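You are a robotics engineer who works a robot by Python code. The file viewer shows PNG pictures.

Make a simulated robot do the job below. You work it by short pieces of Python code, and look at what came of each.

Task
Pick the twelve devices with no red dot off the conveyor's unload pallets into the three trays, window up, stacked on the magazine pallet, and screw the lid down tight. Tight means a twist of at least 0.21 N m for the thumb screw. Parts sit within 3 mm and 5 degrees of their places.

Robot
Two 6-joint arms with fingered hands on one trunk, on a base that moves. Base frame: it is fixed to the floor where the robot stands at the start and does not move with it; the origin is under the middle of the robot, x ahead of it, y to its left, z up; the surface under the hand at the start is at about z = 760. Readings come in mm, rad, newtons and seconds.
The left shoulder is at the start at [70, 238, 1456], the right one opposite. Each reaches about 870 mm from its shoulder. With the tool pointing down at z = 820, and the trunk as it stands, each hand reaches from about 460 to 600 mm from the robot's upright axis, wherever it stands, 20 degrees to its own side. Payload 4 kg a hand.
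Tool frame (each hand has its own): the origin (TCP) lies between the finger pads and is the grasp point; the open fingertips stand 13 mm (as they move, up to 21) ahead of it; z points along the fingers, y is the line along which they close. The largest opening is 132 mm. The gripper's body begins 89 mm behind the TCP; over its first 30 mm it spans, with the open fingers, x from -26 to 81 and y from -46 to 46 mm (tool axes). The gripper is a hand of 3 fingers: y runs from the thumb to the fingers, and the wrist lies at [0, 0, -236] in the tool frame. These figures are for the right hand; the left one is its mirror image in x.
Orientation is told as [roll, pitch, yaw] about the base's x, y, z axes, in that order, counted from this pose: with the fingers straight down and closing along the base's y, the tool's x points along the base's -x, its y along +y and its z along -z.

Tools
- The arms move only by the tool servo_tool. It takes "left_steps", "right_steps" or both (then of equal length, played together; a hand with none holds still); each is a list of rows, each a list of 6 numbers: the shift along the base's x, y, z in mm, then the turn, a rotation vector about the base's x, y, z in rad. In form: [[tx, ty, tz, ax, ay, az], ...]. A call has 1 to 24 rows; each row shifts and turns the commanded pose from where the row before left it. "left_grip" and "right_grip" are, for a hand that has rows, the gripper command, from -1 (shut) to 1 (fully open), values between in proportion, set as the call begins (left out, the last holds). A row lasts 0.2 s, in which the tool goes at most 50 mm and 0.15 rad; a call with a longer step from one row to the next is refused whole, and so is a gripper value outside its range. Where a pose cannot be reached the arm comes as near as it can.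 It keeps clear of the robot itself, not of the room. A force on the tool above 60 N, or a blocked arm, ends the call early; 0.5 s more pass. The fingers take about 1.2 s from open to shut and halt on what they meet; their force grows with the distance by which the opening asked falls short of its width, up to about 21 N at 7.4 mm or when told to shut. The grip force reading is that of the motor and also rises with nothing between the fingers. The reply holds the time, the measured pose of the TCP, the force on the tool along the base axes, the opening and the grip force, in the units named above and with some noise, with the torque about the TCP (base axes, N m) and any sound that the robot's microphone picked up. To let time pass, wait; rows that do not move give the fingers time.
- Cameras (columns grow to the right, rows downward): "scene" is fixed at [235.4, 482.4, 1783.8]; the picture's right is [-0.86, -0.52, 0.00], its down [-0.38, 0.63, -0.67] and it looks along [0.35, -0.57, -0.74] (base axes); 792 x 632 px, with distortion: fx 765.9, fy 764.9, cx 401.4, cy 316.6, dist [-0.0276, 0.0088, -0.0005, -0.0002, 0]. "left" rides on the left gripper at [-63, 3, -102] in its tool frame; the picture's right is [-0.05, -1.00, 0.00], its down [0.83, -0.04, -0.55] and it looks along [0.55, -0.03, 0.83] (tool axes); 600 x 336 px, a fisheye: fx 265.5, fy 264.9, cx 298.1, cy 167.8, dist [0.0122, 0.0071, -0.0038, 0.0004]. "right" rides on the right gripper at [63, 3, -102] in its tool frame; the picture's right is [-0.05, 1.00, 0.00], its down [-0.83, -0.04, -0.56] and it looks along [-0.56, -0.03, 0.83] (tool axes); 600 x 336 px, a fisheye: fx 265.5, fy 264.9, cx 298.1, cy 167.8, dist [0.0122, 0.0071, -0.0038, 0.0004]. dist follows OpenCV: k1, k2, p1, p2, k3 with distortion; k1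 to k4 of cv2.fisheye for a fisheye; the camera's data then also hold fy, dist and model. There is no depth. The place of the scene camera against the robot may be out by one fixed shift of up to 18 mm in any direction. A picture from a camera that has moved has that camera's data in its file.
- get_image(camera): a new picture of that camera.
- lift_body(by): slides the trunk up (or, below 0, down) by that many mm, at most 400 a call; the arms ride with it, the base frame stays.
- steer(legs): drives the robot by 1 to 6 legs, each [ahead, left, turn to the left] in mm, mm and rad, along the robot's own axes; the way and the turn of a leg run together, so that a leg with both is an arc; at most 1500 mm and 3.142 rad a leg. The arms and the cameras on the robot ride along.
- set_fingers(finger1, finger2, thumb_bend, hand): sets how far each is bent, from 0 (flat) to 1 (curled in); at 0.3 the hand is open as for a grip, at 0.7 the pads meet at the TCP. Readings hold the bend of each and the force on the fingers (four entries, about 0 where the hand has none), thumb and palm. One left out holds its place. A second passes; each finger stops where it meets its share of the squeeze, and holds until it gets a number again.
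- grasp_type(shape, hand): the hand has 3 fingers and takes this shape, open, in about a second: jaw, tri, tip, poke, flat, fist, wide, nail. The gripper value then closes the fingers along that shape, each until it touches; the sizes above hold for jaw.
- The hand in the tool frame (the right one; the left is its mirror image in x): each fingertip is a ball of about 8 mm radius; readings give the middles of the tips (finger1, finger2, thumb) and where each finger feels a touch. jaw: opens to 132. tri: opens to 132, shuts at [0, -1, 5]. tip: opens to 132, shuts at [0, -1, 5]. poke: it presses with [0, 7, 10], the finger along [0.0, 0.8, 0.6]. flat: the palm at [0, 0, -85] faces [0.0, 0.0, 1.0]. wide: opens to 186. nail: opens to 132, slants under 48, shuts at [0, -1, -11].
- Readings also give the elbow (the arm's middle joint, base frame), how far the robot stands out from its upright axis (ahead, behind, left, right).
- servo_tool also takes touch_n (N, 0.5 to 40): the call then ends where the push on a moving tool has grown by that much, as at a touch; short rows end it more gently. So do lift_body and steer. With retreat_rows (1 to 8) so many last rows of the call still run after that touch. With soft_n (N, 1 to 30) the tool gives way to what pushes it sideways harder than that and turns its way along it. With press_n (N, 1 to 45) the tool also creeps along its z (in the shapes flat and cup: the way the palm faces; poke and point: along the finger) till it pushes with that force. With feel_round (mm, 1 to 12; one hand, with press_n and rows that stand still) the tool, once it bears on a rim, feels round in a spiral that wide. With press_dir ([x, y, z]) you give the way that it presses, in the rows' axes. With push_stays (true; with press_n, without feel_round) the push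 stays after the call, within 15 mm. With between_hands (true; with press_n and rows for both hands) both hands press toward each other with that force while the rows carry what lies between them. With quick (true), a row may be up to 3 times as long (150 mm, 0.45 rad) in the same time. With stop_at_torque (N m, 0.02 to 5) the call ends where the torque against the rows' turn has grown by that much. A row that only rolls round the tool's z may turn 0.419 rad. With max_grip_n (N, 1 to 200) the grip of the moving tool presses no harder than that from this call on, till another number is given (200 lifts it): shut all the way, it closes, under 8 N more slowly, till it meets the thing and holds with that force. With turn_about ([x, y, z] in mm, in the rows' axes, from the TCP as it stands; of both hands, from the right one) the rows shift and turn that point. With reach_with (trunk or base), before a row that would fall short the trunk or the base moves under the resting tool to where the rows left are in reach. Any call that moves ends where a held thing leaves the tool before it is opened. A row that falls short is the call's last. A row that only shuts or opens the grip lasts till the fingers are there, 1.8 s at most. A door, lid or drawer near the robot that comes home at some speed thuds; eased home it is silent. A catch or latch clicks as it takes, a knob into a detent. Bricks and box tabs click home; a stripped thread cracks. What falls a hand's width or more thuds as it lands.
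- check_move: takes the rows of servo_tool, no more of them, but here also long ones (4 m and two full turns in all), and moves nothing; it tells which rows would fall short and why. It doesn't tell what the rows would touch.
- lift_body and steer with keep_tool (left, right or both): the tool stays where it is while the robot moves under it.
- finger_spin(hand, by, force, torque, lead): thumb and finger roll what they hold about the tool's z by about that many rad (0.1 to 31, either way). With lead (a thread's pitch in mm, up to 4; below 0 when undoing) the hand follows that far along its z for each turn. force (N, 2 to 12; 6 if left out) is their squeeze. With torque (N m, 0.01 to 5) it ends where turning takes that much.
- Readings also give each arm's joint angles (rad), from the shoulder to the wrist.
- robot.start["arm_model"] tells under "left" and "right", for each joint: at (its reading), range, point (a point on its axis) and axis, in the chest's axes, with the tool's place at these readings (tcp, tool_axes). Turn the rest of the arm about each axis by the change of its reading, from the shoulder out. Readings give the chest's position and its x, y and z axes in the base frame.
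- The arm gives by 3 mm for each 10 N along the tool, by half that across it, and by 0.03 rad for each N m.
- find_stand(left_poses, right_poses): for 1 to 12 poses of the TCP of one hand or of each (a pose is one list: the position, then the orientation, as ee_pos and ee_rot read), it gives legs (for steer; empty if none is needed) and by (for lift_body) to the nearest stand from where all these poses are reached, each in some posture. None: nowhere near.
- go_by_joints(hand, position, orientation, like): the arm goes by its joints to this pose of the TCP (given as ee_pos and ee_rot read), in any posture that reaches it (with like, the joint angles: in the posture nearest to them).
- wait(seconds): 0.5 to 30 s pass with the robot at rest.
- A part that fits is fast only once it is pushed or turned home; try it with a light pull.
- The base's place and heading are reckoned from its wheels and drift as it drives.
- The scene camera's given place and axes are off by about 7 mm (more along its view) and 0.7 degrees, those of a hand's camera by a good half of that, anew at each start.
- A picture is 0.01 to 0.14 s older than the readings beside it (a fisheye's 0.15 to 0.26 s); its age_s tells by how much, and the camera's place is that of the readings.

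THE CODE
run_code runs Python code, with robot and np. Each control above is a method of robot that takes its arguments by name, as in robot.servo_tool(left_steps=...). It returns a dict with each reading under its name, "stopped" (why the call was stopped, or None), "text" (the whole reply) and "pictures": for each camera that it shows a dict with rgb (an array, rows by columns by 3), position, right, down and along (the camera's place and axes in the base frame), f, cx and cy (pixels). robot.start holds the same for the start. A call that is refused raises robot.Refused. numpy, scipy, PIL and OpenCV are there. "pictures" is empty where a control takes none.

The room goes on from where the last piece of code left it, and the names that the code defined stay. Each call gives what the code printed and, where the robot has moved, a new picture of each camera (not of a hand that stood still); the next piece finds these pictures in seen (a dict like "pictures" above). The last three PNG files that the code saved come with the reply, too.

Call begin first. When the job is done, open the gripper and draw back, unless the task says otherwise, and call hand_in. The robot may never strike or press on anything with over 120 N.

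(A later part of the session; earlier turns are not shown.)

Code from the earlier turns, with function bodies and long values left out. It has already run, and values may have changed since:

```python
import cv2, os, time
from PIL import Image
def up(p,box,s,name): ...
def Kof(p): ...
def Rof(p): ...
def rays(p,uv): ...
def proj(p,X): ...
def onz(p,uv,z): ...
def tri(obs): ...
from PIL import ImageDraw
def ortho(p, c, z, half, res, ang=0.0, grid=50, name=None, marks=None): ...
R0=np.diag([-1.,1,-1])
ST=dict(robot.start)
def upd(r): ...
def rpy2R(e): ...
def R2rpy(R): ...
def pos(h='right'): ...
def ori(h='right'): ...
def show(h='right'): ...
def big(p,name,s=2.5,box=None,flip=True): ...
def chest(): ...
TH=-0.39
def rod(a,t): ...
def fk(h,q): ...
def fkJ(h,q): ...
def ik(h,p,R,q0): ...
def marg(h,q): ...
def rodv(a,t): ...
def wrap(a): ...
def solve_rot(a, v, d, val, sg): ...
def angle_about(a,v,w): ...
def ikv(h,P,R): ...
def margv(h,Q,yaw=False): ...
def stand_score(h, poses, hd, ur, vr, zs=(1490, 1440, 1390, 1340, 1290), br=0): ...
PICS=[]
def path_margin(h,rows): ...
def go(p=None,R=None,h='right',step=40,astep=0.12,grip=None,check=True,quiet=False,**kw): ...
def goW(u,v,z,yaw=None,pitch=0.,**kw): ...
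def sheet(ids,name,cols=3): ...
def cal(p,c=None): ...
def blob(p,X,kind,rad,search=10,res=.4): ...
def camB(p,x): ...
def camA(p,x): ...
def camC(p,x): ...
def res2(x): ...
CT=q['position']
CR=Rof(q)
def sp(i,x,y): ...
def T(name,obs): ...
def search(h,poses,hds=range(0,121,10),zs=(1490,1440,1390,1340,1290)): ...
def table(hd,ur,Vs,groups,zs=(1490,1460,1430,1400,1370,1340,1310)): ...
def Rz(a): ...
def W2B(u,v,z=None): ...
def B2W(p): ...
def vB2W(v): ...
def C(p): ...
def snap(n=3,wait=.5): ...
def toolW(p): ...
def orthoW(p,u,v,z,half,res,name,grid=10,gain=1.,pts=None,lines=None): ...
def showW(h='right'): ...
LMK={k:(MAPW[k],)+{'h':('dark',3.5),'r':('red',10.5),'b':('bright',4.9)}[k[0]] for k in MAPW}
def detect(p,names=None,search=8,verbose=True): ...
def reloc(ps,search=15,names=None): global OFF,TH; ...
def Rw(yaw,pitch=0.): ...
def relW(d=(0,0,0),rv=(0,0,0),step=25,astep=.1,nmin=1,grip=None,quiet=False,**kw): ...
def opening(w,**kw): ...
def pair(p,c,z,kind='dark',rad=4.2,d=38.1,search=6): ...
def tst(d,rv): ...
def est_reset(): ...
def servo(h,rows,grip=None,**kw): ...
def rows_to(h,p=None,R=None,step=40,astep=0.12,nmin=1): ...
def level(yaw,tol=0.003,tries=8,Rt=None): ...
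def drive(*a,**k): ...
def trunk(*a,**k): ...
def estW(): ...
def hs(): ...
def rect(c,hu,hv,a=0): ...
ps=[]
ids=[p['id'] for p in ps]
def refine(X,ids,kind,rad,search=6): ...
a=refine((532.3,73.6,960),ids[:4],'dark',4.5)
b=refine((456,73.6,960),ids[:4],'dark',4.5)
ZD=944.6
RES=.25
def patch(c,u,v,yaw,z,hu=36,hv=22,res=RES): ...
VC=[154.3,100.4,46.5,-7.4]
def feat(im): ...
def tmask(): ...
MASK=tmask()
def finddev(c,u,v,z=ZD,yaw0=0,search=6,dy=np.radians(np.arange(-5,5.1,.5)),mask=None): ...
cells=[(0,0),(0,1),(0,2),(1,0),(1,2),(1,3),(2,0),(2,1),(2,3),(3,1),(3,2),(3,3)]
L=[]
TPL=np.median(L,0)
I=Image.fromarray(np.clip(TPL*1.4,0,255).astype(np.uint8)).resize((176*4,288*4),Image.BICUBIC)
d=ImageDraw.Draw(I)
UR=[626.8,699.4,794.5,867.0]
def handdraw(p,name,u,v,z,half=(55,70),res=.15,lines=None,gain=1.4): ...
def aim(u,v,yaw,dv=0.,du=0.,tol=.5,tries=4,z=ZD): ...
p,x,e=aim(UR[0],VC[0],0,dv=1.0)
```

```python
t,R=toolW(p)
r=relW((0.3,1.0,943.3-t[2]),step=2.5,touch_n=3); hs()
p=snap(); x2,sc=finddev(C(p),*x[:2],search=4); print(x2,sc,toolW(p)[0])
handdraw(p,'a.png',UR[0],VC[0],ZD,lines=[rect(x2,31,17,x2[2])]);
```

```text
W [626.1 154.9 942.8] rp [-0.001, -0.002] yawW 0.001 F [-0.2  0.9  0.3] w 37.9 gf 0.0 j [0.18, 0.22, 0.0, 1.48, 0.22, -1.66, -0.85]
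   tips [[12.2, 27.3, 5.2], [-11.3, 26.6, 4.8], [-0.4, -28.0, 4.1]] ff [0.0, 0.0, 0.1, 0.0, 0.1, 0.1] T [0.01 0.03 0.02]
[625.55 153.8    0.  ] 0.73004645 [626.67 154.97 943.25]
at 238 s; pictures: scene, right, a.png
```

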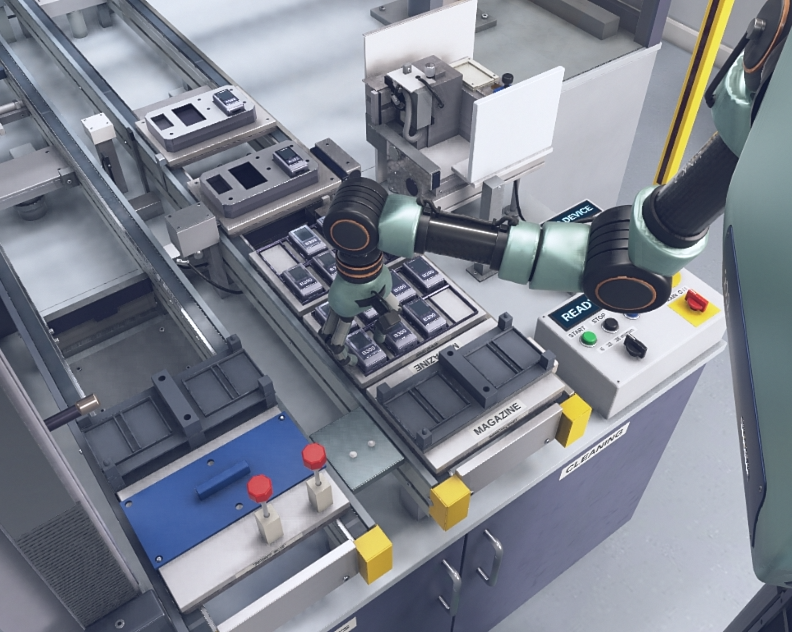

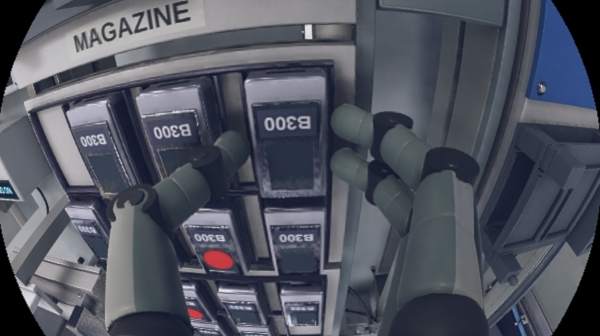

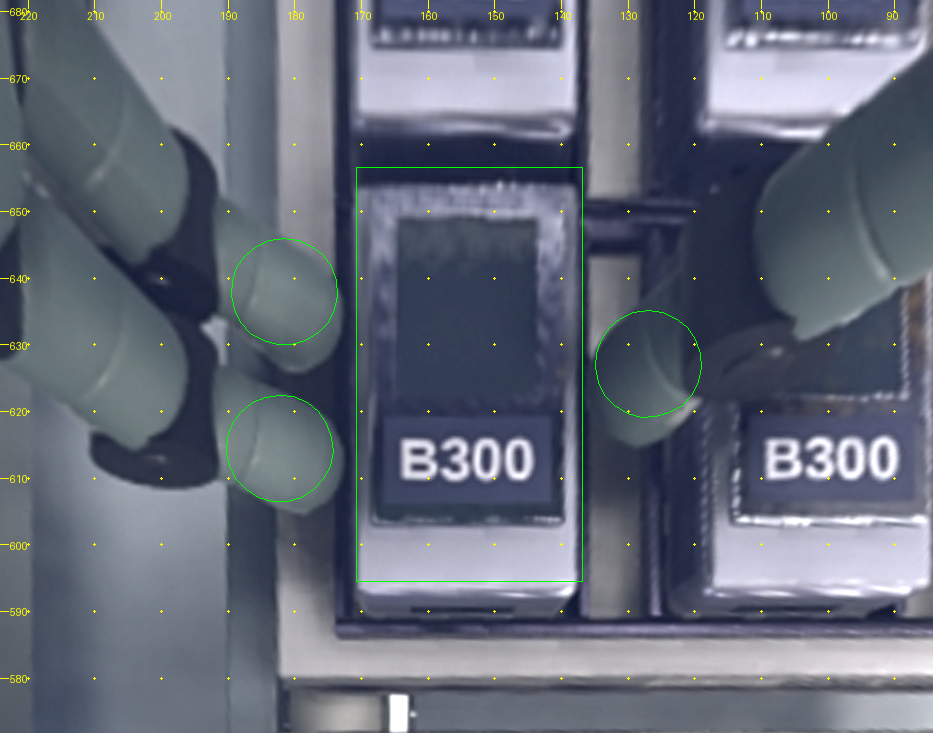

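```python
zg=(toolW(p)[0][2]+estW()[2])/2
servo('right',[[0]*6],grip=-1,max_grip_n=10); upd(robot.wait(seconds=.5)); showW(); hs()
relW((0,0,10),step=3); relW((0,0,37),step=12); hs()
def inhand(dz,name=None):
    p=snap(n=3); t,R=toolW(p); x,sc=finddev(C(p),t[0],t[1],t[2]+dz,search=6)
    print(' in hand: off',x[:2]-t[:2],'yaw %.1f'%np.degrees(x[2]),'tool yaw %.1f'%np.degrees(R2rpy(R)[2]),'sc %.2f'%sc)
    if name: handdraw(p,name,t[0],t[1],t[2]+dz,lines=[rect(x,31,17,x[2])])
    return p,x[:2]-t[:2],x[2]
dz=ZD-zg; print(zg,dz)
p,off,ya=inhand(dz,'a.png')
```

```text
W [626.3 154.8 943.2] rp [-0.001, -0.002] yawW 0.001 F [ 0.2 -0.8 -0.3] w 31.4 gf 10.3 j [0.18, 0.22, 0.0, 1.48, 0.22, -1.66, -0.85]
   tips [[12.3, 23.9, 4.7], [-12.3, 22.9, 5.0], [0.3, -25.8, 3.7]] ff [4.2, 4.5, 0.1, 0.0, 8.5, 0.0] T [-0.02  0.    0.02]
W [627.4 154.6 953.5] rp [-0.001, -0.002] yawW 0.001 F [-0.6 -0.3 -0.7] w 31.3 gf 10.5 j [0.18, 0.23, 0.0, 1.52, 0.22, -1.69, -0.85]
W [628.4 155.5 990.8] rp [-0.001, -0.002] yawW 0.001 F [-0.2 -1.2 -0.3] w 31.3 gf 9.9 j [0.18, 0.25, 0.0, 1.62, 0.25, -1.8, -0.82]
   tips [[12.3, 23.9, 4.7], [-12.3, 22.9, 5.0], [0.3, -25.8, 3.7]] ff [4.0, 4.5, 0.0, 0.0, 8.0, 0.0] T [ 0.01  0.   -0.02]
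943.1287599860062 1.4712400139937927
 in hand: off [-1.26 -0.99] yaw -0.5 tool yaw 0.1 sc 0.70
at 242 s; pictures: scene, right, a.png
```

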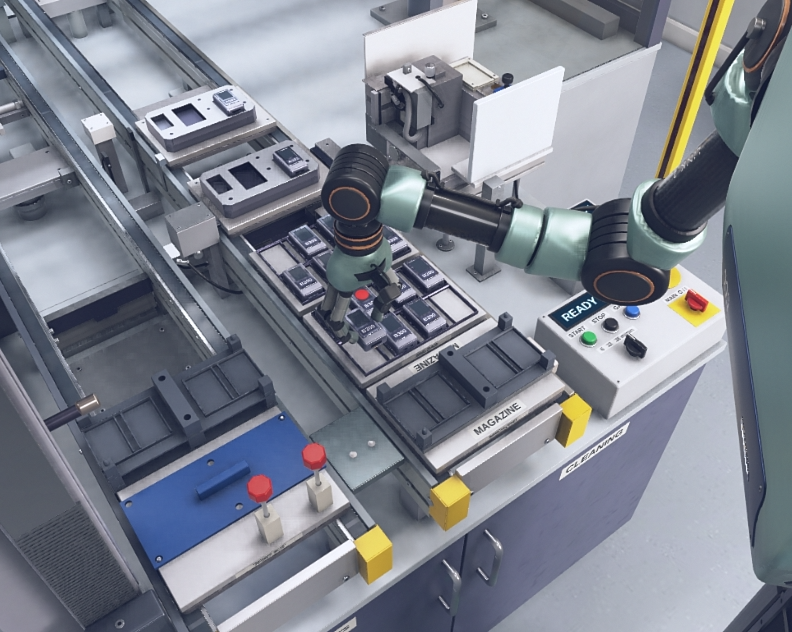

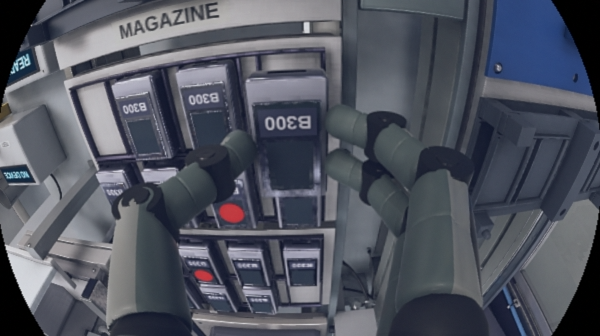

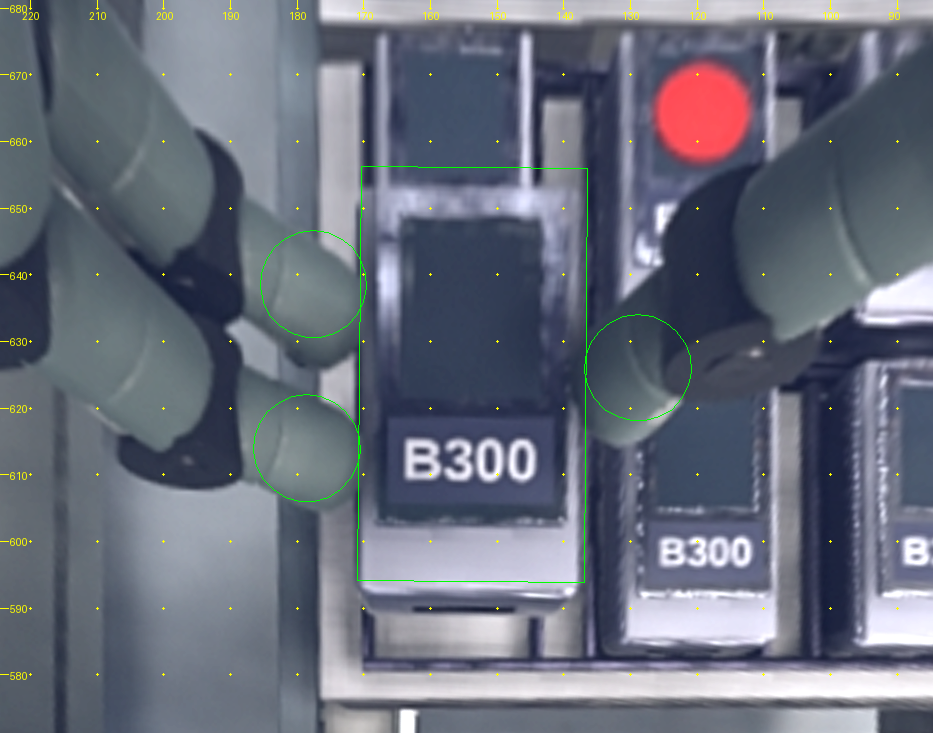

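```python
def trayframe():
    a,b=LMK['h1'][0],LMK['h2'][0]; return (a+b)/2,np.arctan2(a[1]-b[1],a[0]-b[0])
def pocket(k):
    m,ya=trayframe(); return m[:2]+np.array([0,[95,45,-45,-95][k]])
def pocket_aim(k,off,tol=.6,tries=4,name=None):
    P=pocket(k); zt=LMK['h1'][0][2]
    for i in range(tries):
        p=snap(n=2); det=detect(p,search=5); t,R=toolW(p)
        w=np.array([1/np.linalg.norm(LMK[n][0]-C(p)['position'])**2 for n,_,_ in det]+[1/300**2])
        sh=(np.array([(X-LMK[n][0])[:2] for n,_,X in det]+[[0,0]])*w[:,None]).sum(0)/w.sum()
        e=P+sh-(t[:2]+off); print(' tool',t,'shift',sh,'err',e)
        if np.abs(e).max()<tol or i==tries-1: break
        relW((*(e*.85),0),quiet=True)
    if name: orthoW(C(p),P[0],P[1],zt-19,(55,70),.15,name,gain=1.8,lines=[rect(P+sh,33.2,19.6)])
    return p,e
P=pocket(0); goW(P[0]-off[0],P[1]-off[1],993,None,step=25); goW(P[0]-off[0],P[1]-off[1],966,None,step=10)
p,e=pocket_aim(0,off,name='a.png')
```

```text
STOPPED: stopped in row 4 (right hand): the held thing left the tool; the commanded pose is now the measured one
W [573.5 160.2 990.5] rp [-0.001, -0.001] yawW 0.001 F [-0.4  0.   0.2] w 10.4 gf 0.2 j [0.07, 0.15, 0.0, 1.78, 0.15, -1.85, -0.8]
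W [493.6 170.8 967.1] rp [-0.001, -0.002] yawW 0.001 F [ 0.1 -0.6 -0.6] w 0.1 gf 10.2 j [-0.09, -0.07, 0.0, 1.89, -0.07, -1.79, -0.86]
pic 70  r1(0.2,-0.4) b1(-0.5,0.1) b2(-0.7,-0.1) h2(-0.8,-0.0)
 tool [494.15 170.52 967.82] shift [-0.53 -0.02] err [ 0.98 -1.15]
pic 71  r1(-0.1,0.5) b1(0.2,0.3) b2(-0.3,0.2) h2(-0.1,0.8)
 tool [495.87 170.33 967.81] shift [-0.06  0.45] err [-0.27 -0.49]
at 249 s; pictures: scene, right, a.png
```

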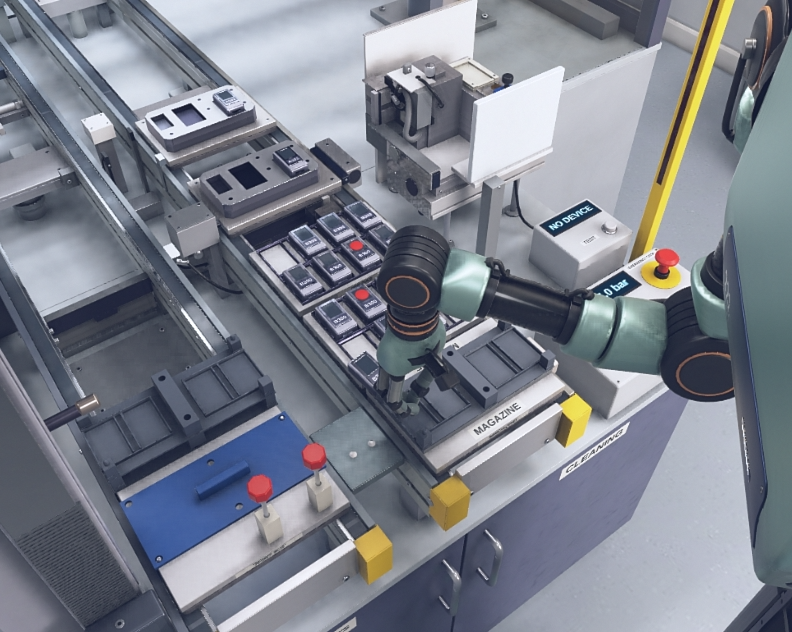

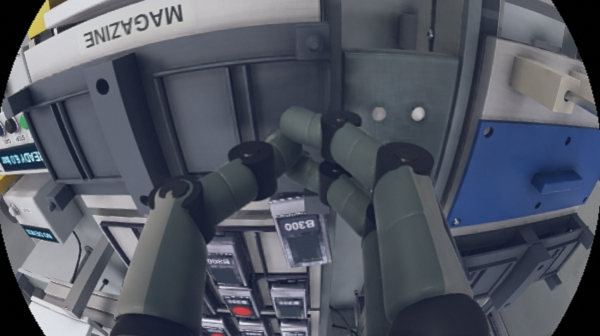

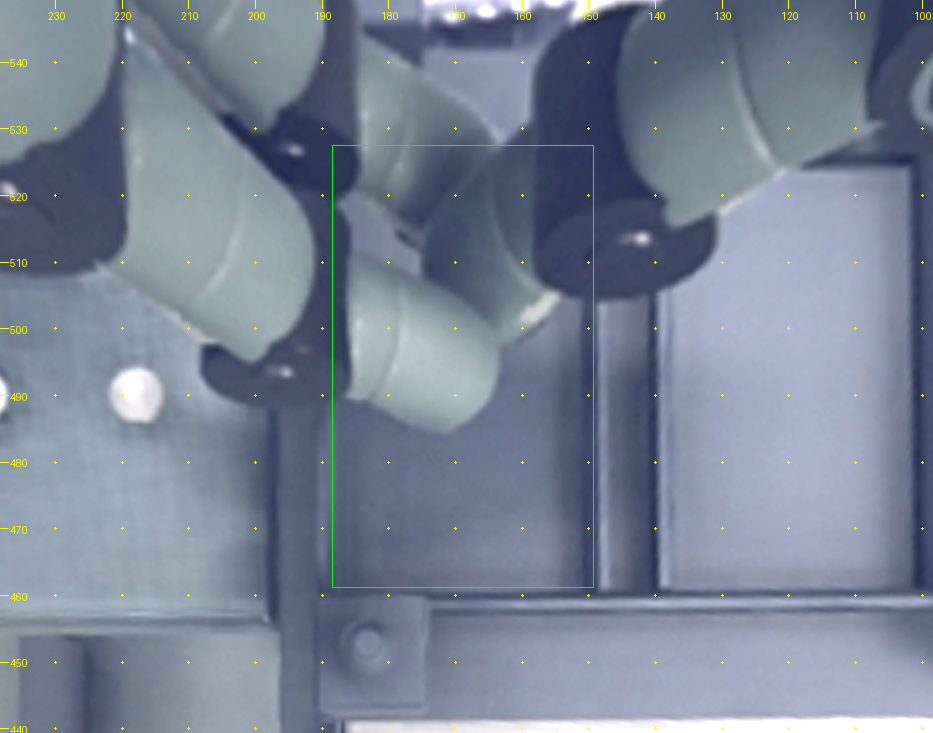

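```python
_servo=servo
def servo(h,rows,grip=None,**kw):
    r=_servo(h,rows,grip,**kw)
    if r['stopped'] and not any(k in kw for k in('touch_n','stop_at_torque','feel_round')) or (r['stopped'] and 'left the tool' in r['stopped']): raise RuntimeError(r['stopped'])
    return r
relW((0,0,30),step=15); upd(robot.grasp_type(shape='wide',hand='right'))
ps=[]
for u,v,z,y in [(600,155,985,0),(610,150,980,1.57),(600,165,985,-1.57)]:
    goW(u,v,z,y); ps.append(snap())
ims=[]
for p in ps:
    uv=proj(C(p),[605,160,940]).astype(int); print(uv)
    ims.append(np.array(Image.fromarray(p['rgb']).crop((uv[0]-75,uv[1]-75,uv[0]+75,uv[1]+75)).resize((600,600),Image.BICUBIC)))
Image.fromarray(np.clip(np.hstack(ims)*1.3,0,255).astype(np.uint8)).save('a.png')
orthoW(C(ps[0]),610,155,948,(65,70),.15,'b.png',gain=1.3);
big(PICS[69],'c.png',6,(210,55,380,215))
```

```text
W [495.4 170.1 998.1] rp [0.001, -0.002] yawW 0.001 F [-0.7  0.3 -0.1] w 0.1 gf 9.9 j [-0.08, -0.07, 0.0, 1.97, -0.08, -1.89, -0.86]
W [601.5 153.6 986. ] rp [-0.001, -0.002] yawW 0.001 F [0.4 0.4 0.6] w 185.9 gf 0.1 j [0.12, 0.21, 0.0, 1.7, 0.22, -1.81, -0.81]
W [610.8 149.8 979.2] rp [0.005, -0.004] yawW 1.569 F [-0.1  0.4 -0.7] w 185.9 gf 0.1 j [0.13, 0.24, 0.0, 1.65, 0.25, -1.78, -2.38]
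W [600.2 167.  986. ] rp [0.001, -0.002] yawW -1.576 F [-0.4  0.1  0.2] w 185.9 gf 0.0 j [0.15, 0.18, 0.0, 1.66, 0.18, -1.81, 0.76]
[302 116]
[302 130]
[300 120]
at 265 s; pictures: scene, right, a.png, b.png, c.png
```

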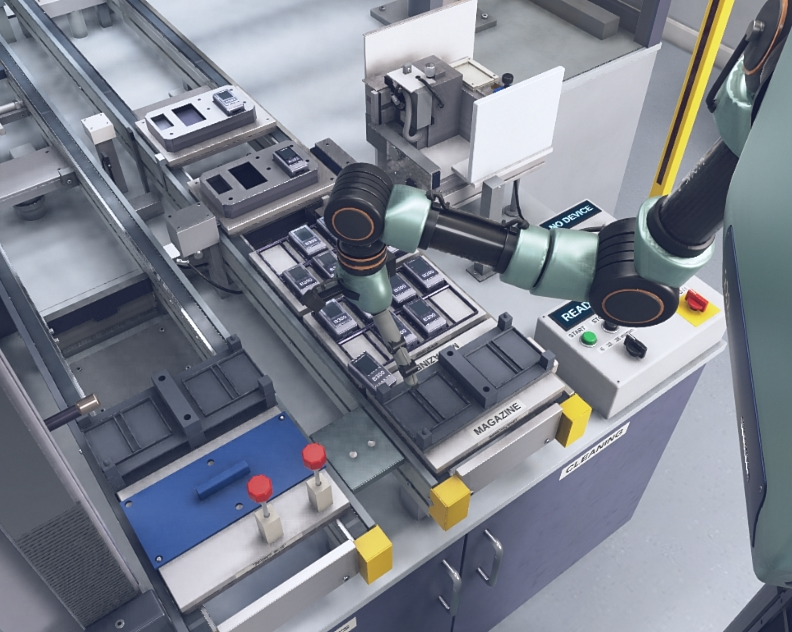

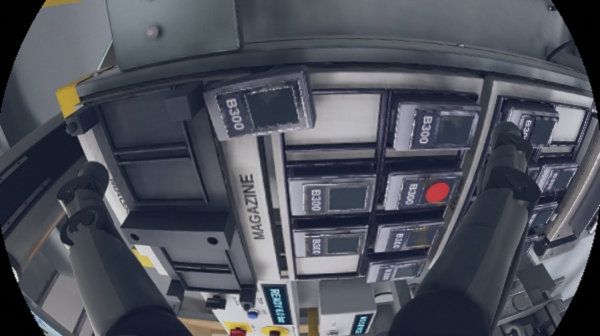

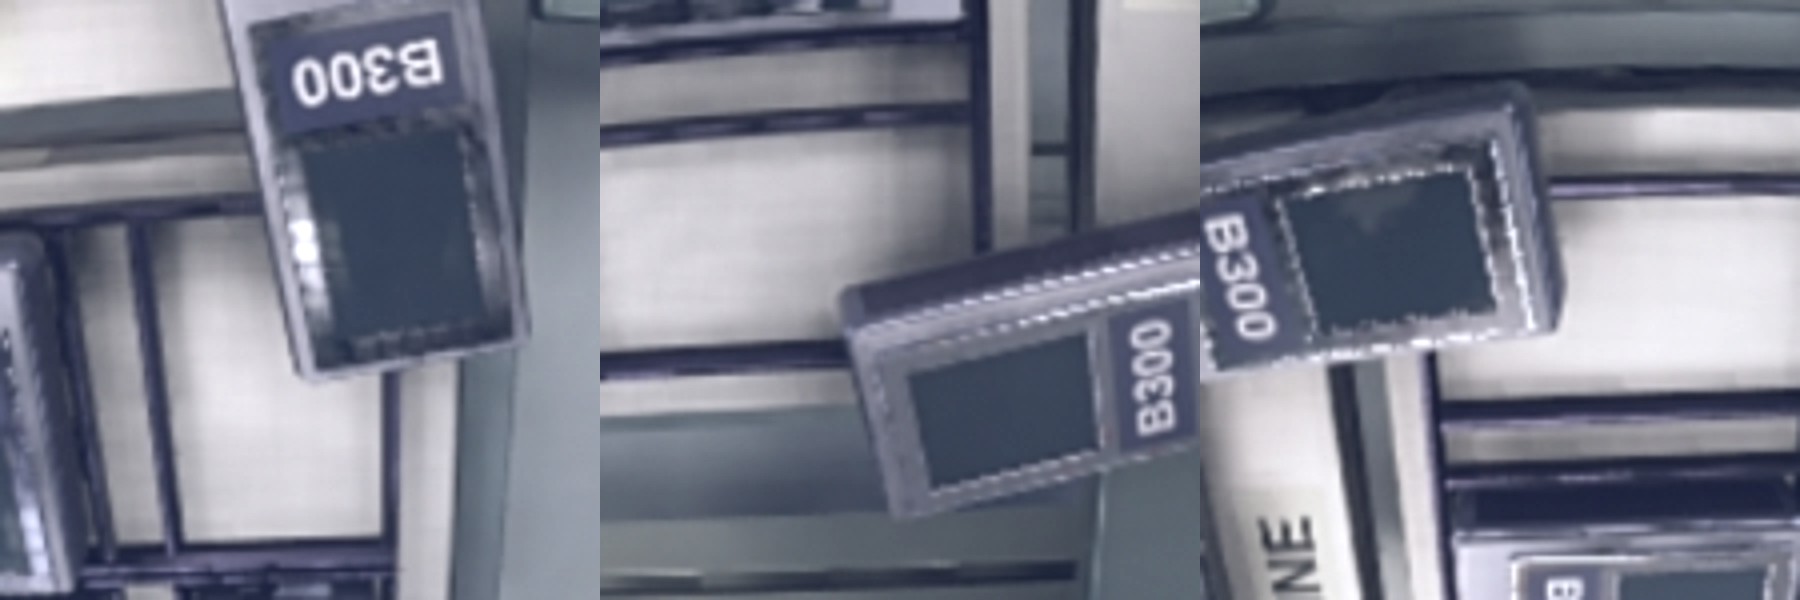

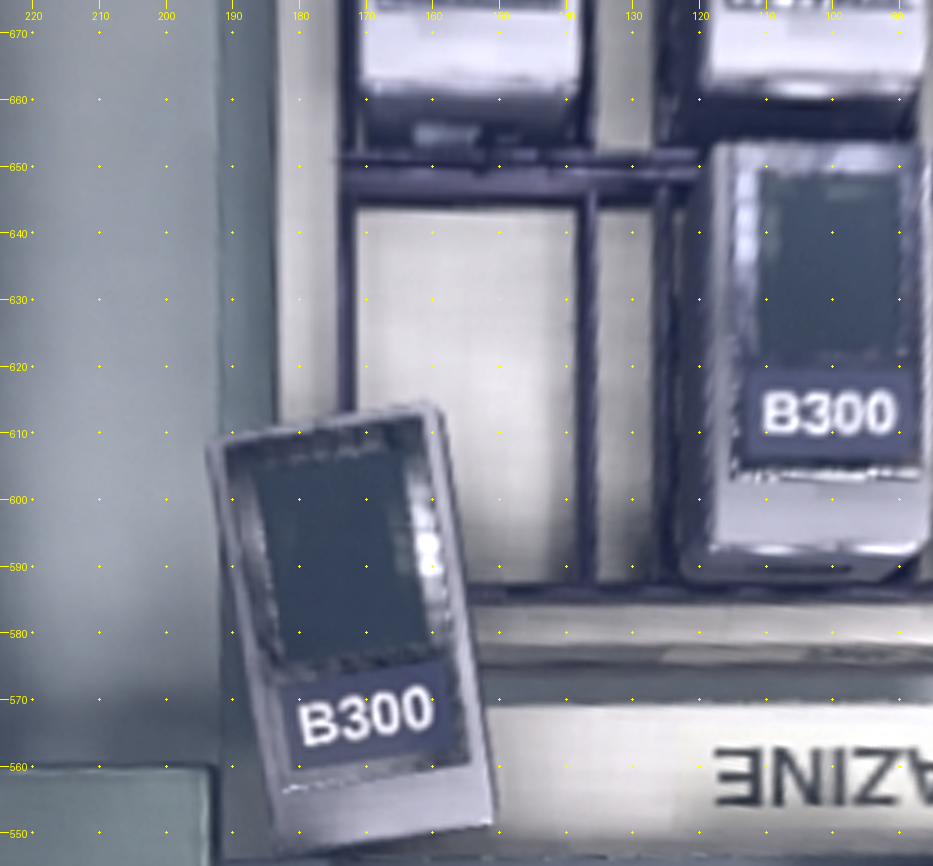

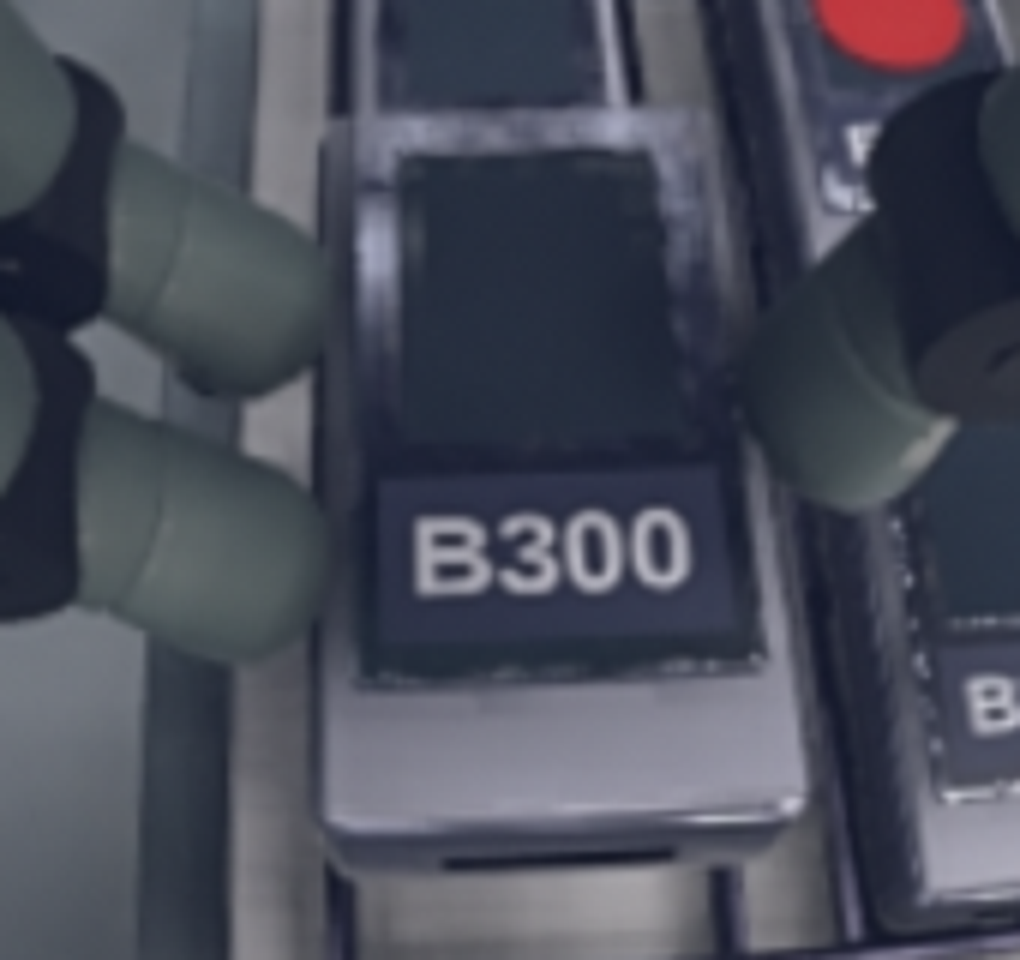

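```python
for z in (944,946,948,950):
    print(z,[ (lambda r:(r[0][:2].round(1).tolist(),round(float(np.degrees(r[0][2])),1),round(float(r[1]),2)))(finddev(C(p),580.5,171.5,z,yaw0=np.radians(10))) for p in ps])
# low side view: camera looks along -v at row 2 from the left, and along +u
goW(690,215,975,-1.57); pa=snap(n=5)
goW(690,225,955,None); pb=snap(n=5)
def side(p,P0,e1,e2,h1,h2,res,name,gain=1.5,grid=2):
    A=np.arange(-h1,h1,res)+res/2; B=np.arange(h2,-h2,-res)-res/2
    X=np.array(P0)+A[None,:,None]*np.array(e1)+B[:,None,None]*np.array(e2)
    uv=proj(C(p),X).astype(np.float32); im=cv2.remap(p['rgb'],uv[...,0],uv[...,1],cv2.INTER_CUBIC)
    I=Image.fromarray(np.clip(im*gain,0,255).astype(np.uint8)); d=ImageDraw.Draw(I)
    for g in np.arange(-h2,h2,grid): y=(h2-g)/res; d.line([(0,y),(10,y)],fill=(255,255,0)); d.text((12,y-5),'%g'%(P0[2]+g),fill=(255,255,0))
    for g in np.arange(-h1,h1,5): x=(g+h1)/res; d.line([(x,0),(x,10)],fill=(255,255,0)); d.text((x-5,12),'%g'%g,fill=(255,255,0))
    I.save(name)
side(pb,(699.4,154.3+17,936),(-1,0,0),(0,0,1),45,20,.07,'a.png',gain=2.2)
side(PICS[31],(626.8-30.5,73.5,936),(0,-1,0),(0,0,1),50,20,.07,'b.png',gain=1.8)
```

```text
944 [([581.0, 171.6], 7.5, 0.65), ([578.9, 175.3], 12.0, 0.8), ([578.5, 169.5], 6.5, 0.78)]
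946 [([580.7, 171.5], 8.0, 0.68), ([579.4, 174.1], 12.0, 0.84), ([578.9, 170.3], 6.5, 0.78)]
948 [([580.3, 171.5], 8.0, 0.71), ([579.9, 172.9], 12.0, 0.86), ([579.3, 170.9], 6.0, 0.75)]
950 [([580.0, 171.4], 8.5, 0.72), ([580.5, 171.5], 11.5, 0.85), ([579.7, 171.7], 5.5, 0.69)]
W [690.9 216.1 974. ] rp [-0.001, -0.005] yawW -1.573 F [1.1 0.4 0.4] w 185.9 gf 0.1 j [0.49, 0.17, 0.0, 1.15, 0.15, -1.65, 0.67]
W [691.3 226.3 955.5] rp [0.001, -0.003] yawW -1.573 F [-0.   0.3  0. ] w 185.9 gf 0.2 j [0.51, 0.14, 0.0, 1.06, 0.12, -1.57, 0.67]
at 268 s; pictures: scene, right, a.png, b.png
```

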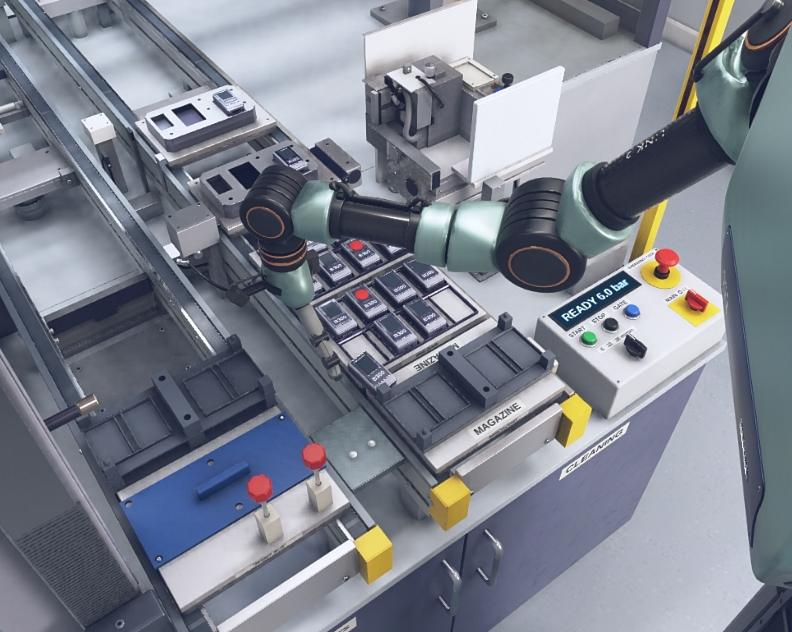

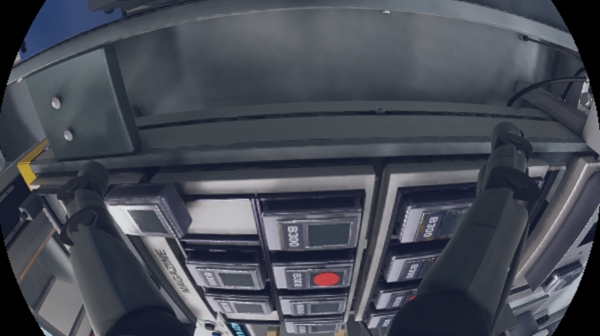

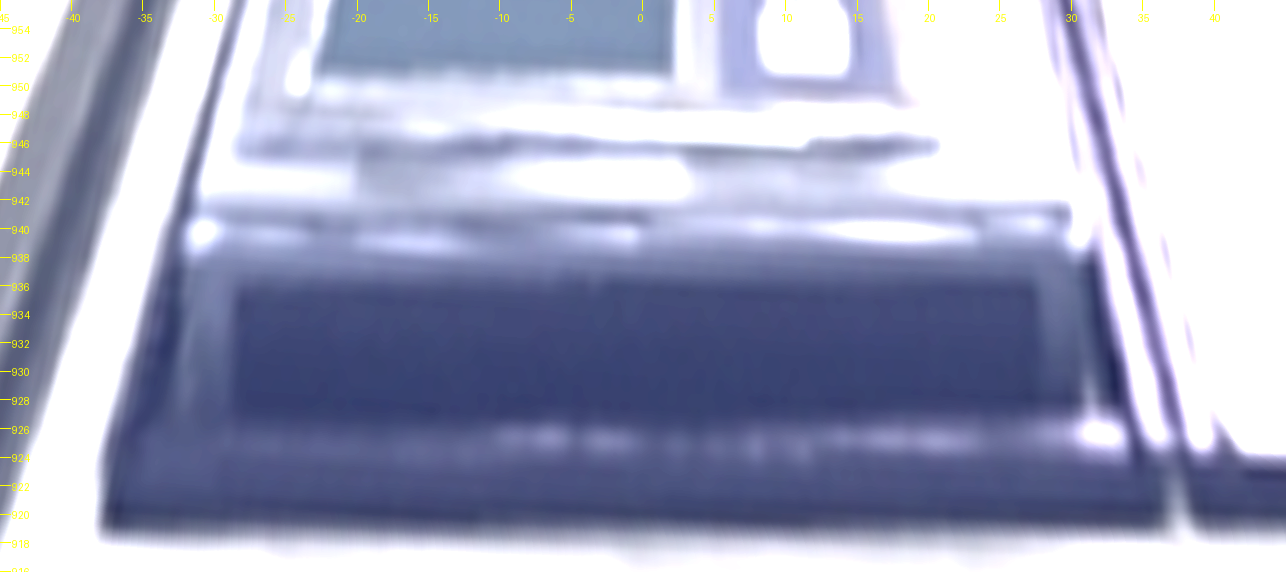

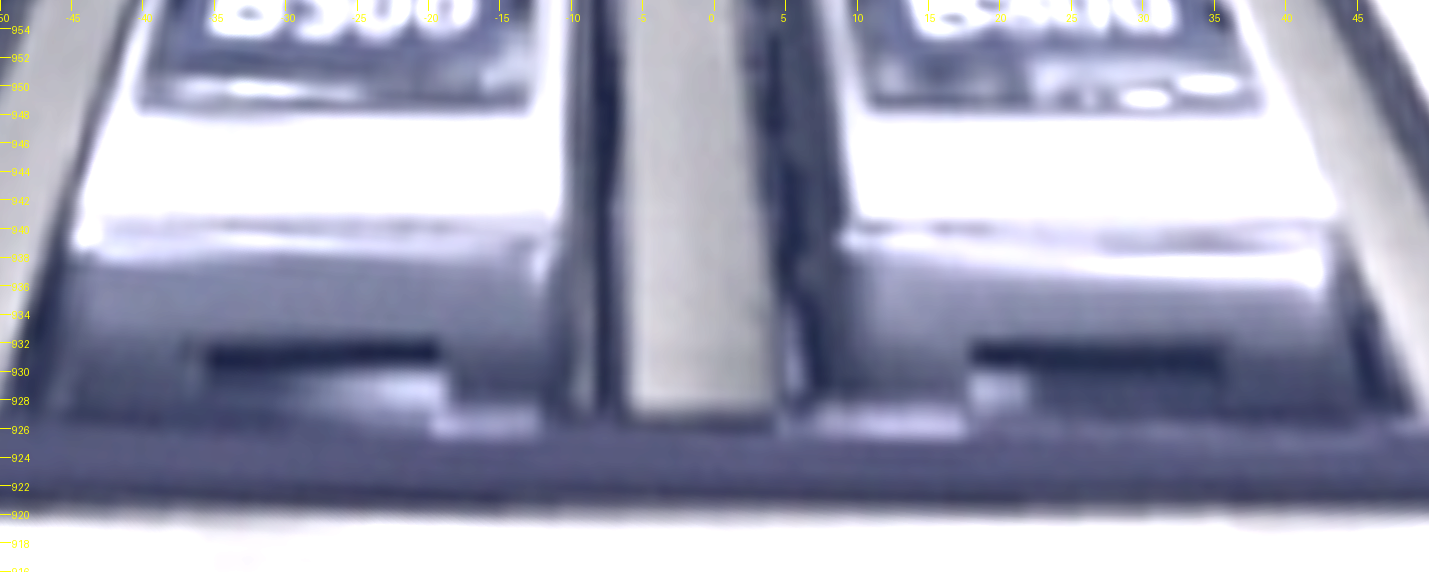

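```python
relW((0,0,35),step=15); upd(robot.grasp_type(shape='jaw',hand='right')); opening(46)
ya=np.radians(8.5)
Rg=Rz(ya)@rod(np.array([0,1.,0]),-0.09)@rod(np.array([1.,0,0]),0.02)@R0
go(W2B(580,171.4,990),Rz(TH)@Rg); level(0,Rt=Rg); goW(580,172,970,None)
def aim(u,v,yaw,dv=0.,du=0.,tol=.5,tries=4,z=ZD):
    for i in range(tries):
        p=snap(n=2); x,sc=finddev(C(p),u,v,z,yaw0=yaw,search=5); t,R=toolW(p)
        e=np.array([x[0]+du-t[0],x[1]+dv-t[1]]); print(' dev',x[:2],'yaw %.1f sc %.2f'%(np.degrees(x[2]),sc),'tool',t,'err',e)
        if sc<.4: raise RuntimeError('weak match')
        if np.abs(e).max()<tol or i==tries-1: break
        relW((*(e*.85),0),quiet=True)
    return p,x,e
p,x,e=aim(580,171.4,ya,dv=.8,du=.3,z=948.7)
r=relW((0,0,945.3-toolW(p)[0][2]),step=2.5,touch_n=3); hs()
p=snap(); x2,sc=finddev(C(p),*x[:2],z=948.7,yaw0=ya,search=4); print(x2,sc,toolW(p)[0])
handdraw(p,'a.png',580,171,948.7,lines=[rect(x2,31,17,x2[2])]);
```

```text
W [689.3 226.  989.4] rp [0.001, -0.003] yawW -1.573 F [-0.3  0.4  0. ] w 185.9 gf 0.0 j [0.5, 0.15, 0.0, 1.18, 0.13, -1.68, 0.68]
W [579.5 169.6 990.2] rp [0.02, -0.088] yawW 0.150 F [0.1 0.2 0.6] w 46.4 gf 0.0 j [0.05, 0.12, 0.0, 1.8, 0.09, -1.77, -0.97]
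level 0 [-0.0003, 0.002, 0.0021]
W [579.9 171.2 970.9] rp [0.023, -0.084] yawW 0.151 F [ 0.3 -0.4  0. ] w 46.4 gf 0.1 j [0.04, 0.11, 0.0, 1.75, 0.08, -1.71, -0.97]
 dev [579.75 171.36] yaw 8.5 sc 0.61 tool [579.51 171.76 971.61] err [0.54 0.4 ]
 dev [579.75 171.36] yaw 8.5 sc 0.60 tool [579.53 171.7  971.61] err [0.52 0.47]
 dev [577.99 171.35] yaw 8.5 sc 0.60 tool [579.72 172.38 970.03] err [-1.44 -0.23]
 dev [579.75 171.36] yaw 8.5 sc 0.60 tool [580.29 172.28 970.7 ] err [-0.24 -0.12]
W [581.  171.4 944.4] rp [0.019, -0.086] yawW 0.150 F [-1.5  0.4 -0.5] w 46.4 gf 0.1 j [0.04, 0.1, 0.0, 1.67, 0.07, -1.63, -0.98]
   tips [[12.5, 31.4, 5.0], [-11.1, 31.0, 5.4], [0.1, -32.0, 3.8]] ff [0.0, 0.0, 0.0, 0.0, 0.0, 0.1] T [-0.04  0.04  0.03]
[580.   171.4    0.15] 0.45241633 [580.86 172.66 945.02]
at 282 s; pictures: scene, right, a.png
```

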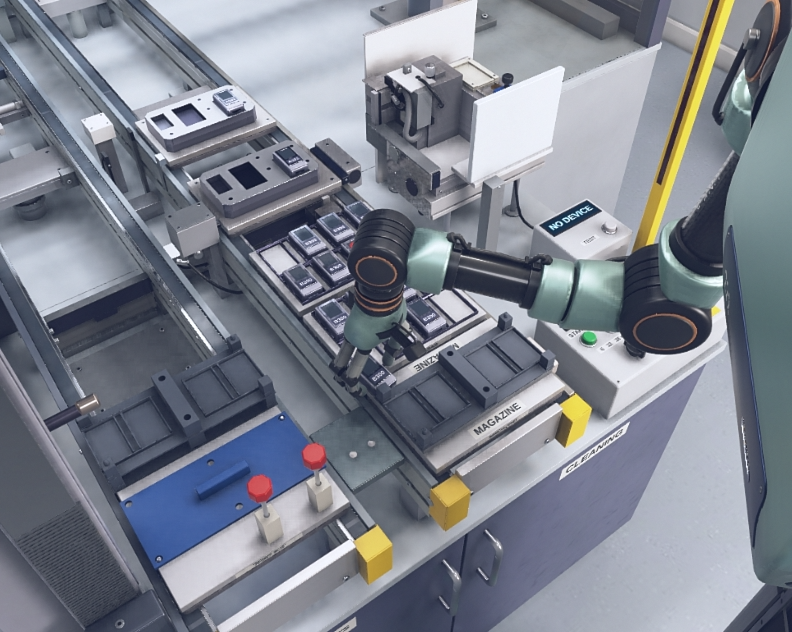

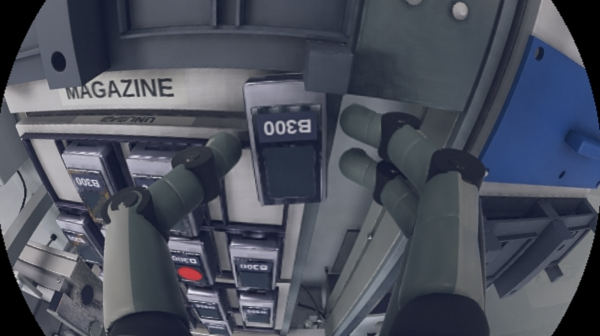

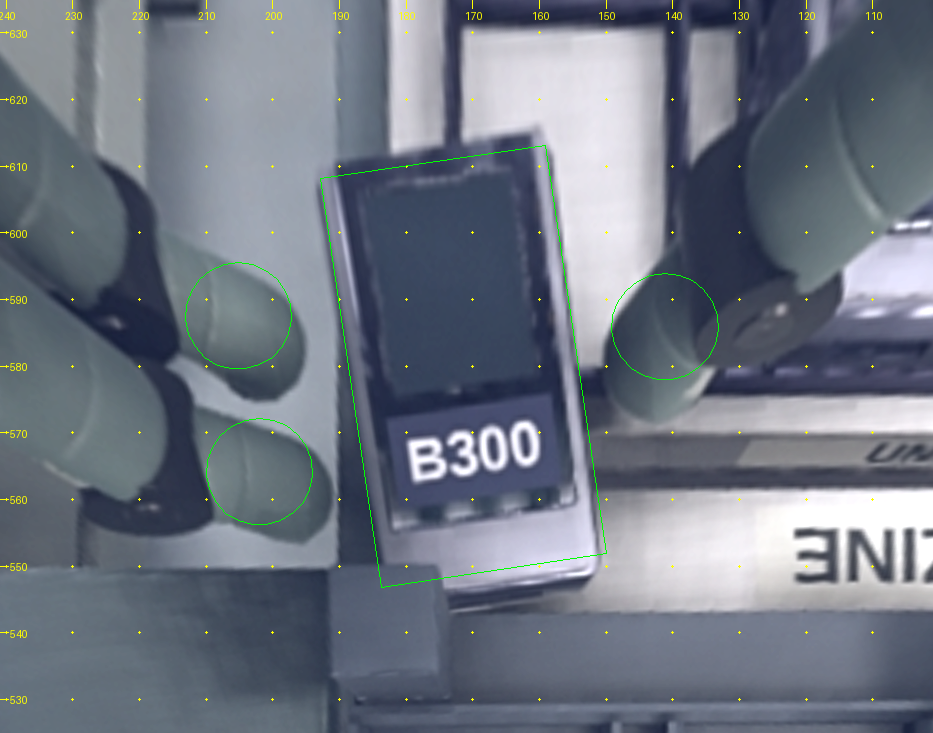

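```python
servo('right',[[0]*6],grip=-1,max_grip_n=12); upd(robot.wait(seconds=.5)); showW(); hs()
def indev(p,dz=3.2,gy=0.):
    # device pose in the level tool frame, from the picture alone
    q=dict(p); Rt=Rw(gy); R=Rt@CR; q['position']=Rt@CT; q['right'],q['down'],q['along']=R.T
    x,sc=finddev(q,0,0,dz,search=6); return q,x,sc
def mon(tag,gy=0.,dz=3.2):
    p=snap(n=2); q,x,sc=indev(p,dz,gy); print(tag,p['id'],'off',x[:2],'yaw %.1f sc %.2f'%(np.degrees(x[2]),sc),'w',ST['right_width'],ST['right_finger forces'],ST['right_fingertips']); return p
ms=[mon('closed')]
relW((3,0,8),step=2); ms.append(mon('lifted'))
RL=rod(np.array([1.,0,0]),0.02)@R0
go(W2B(622,155.2,953),Rz(TH)@RL,step=4,astep=.03); ms.append(mon('moved'))
upd(robot.wait(seconds=10)); ms.append(mon('10 s'))
Image.fromarray(np.hstack([cv2.resize(p['rgb'][60:220,220:360],None,fx=3,fy=3,interpolation=cv2.INTER_CUBIC) for p in ms])).save('a.png')
```

```text
W [581.  171.6 944.5] rp [0.023, -0.086] yawW 0.150 F [-0.2  0.2  0.3] w 32.9 gf 11.8 j [0.04, 0.1, 0.0, 1.67, 0.07, -1.63, -0.98]
   tips [[12.2, 24.1, 4.9], [-12.0, 22.9, 5.3], [-0.2, -25.0, 2.6]] ff [5.3, 5.6, 0.0, 0.0, 10.9, 0.0] T [ 0.   -0.01 -0.02]
closed 82 off [ 0.25 -0.75] yaw 0.0 sc 0.47 w 32.9 [5.3, 5.6, 0.0, 0.0, 10.9, 0.0] [[12.2, 24.1, 4.9], [-12.0, 22.9, 5.3], [-0.2, -25.0, 2.6]]
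W [583.  172.  951.9] rp [0.023, -0.086] yawW 0.150 F [-0.2  1.5 -0.7] w 32.9 gf 11.6 j [0.05, 0.11, 0.0, 1.69, 0.08, -1.65, -0.98]
lifted 83 off [ 0.25 -0.75] yaw 0.0 sc 0.45 w 32.9 [5.3, 5.6, 0.2, 0.0, 10.8, 0.0] [[12.2, 24.1, 4.9], [-12.0, 22.9, 5.3], [-0.2, -25.0, 2.6]]
W [623.  153.8 952.5] rp [0.022, 0.002] yawW 0.003 F [-0.1 -0.1 -0.7] w 32.9 gf 11.6 j [0.16, 0.23, 0.0, 1.54, 0.25, -1.68, -0.84]
moved 84 off [ 0.25 -0.75] yaw 0.0 sc 0.48 w 32.9 [5.2, 5.6, 0.0, 0.0, 11.0, 0.0] [[12.2, 24.1, 4.9], [-12.0, 22.9, 5.3], [-0.2, -25.0, 2.6]]
10 s 85 off [ 0.25 -1.  ] yaw 0.0 sc 0.49 w 32.3 [5.0, 5.3, 0.1, 0.1, 10.3, 0.1] [[12.1, 22.8, 4.9], [-12.0, 22.9, 5.3], [-0.1, -25.0, 3.5]]
at 300 s; pictures: scene, right, a.png
```

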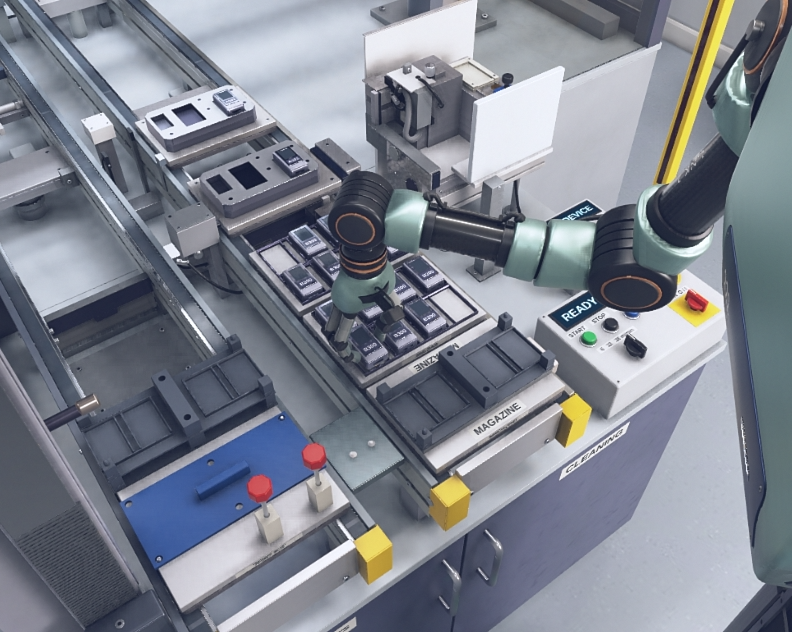

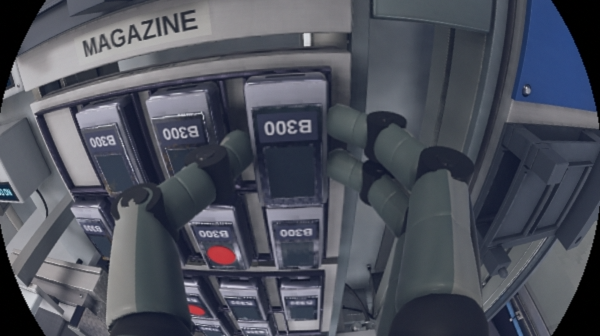

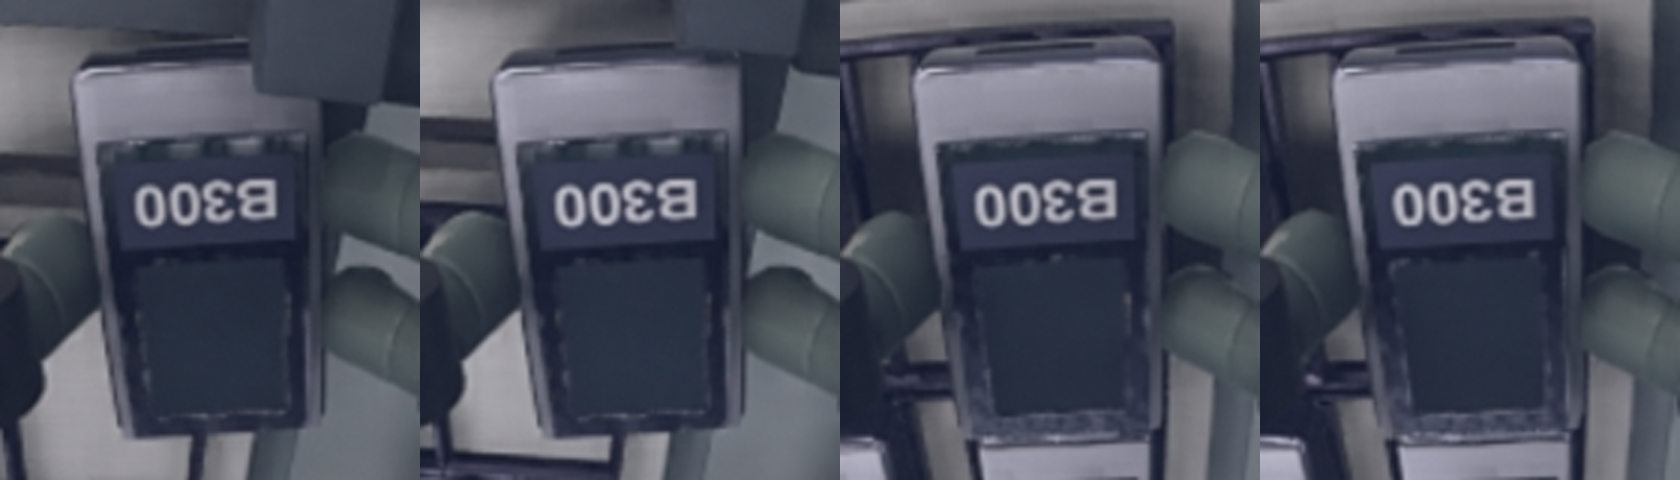

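```python
goW(626.6,155.2,951,None)
r=relW((0,0,-13),step=1.2,touch_n=2.5); hs(); p=mon('down'); print(toolW(p)[0])
opening(39); p=snap(); x,sc=finddev(C(p),UR[0],VC[0]); print(x,sc,toolW(p)[0]); showW(); hs()
handdraw(p,'a.png',UR[0],VC[0],ZD,lines=[rect(x,31,17,x[2])]);
```

```text
W [628.2 154.6 951. ] rp [0.022, 0.002] yawW 0.005 F [-0.6  0.2  0.1] w 32.3 gf 11.7 j [0.17, 0.24, 0.0, 1.52, 0.25, -1.67, -0.85]
STOPPED: stopped in row 11 (right hand): the force on the tool changed by as much as was asked; the commanded pose now 
W [626.7 155.3 939.7] rp [0.022, 0.002] yawW 0.005 F [-0.3  0.2  0.1] w 32.7 gf 11.3 j [0.17, 0.23, 0.0, 1.48, 0.25, -1.64, -0.86]
   tips [[12.1, 22.8, 4.9], [-12.0, 22.9, 5.3], [-0.1, -25.0, 3.5]] ff [5.7, 5.1, 0.0, 0.0, 11.2, 0.1] T [0.04 0.05 0.02]
down 86 off [ 0.76 -1.24] yaw 0.5 sc 0.62 w 32.7 [5.8, 5.1, 0.0, 0.1, 11.1, 0.0] [[12.1, 22.8, 4.9], [-12.0, 22.9, 5.3], [-0.1, -25.0, 3.5]]
[626.47 155.92 940.27]
[626.8  155.05   0.  ] 0.76625586 [626.58 156.31 940.25]
W [626.8 155.6 939.8] rp [0.022, 0.0] yawW 0.005 F [0.2 2.4 1. ] w 37.6 gf 0.1 j [0.17, 0.23, 0.0, 1.48, 0.24, -1.64, -0.86]
   tips [[12.1, 25.9, 5.5], [-11.6, 26.8, 5.0], [-0.1, -26.6, 4.1]] ff [0.1, 0.0, 0.0, 0.0, 1.6, 0.0] T [ 0.   -0.01  0.  ]
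at 305 s; pictures: scene, right, a.png
```

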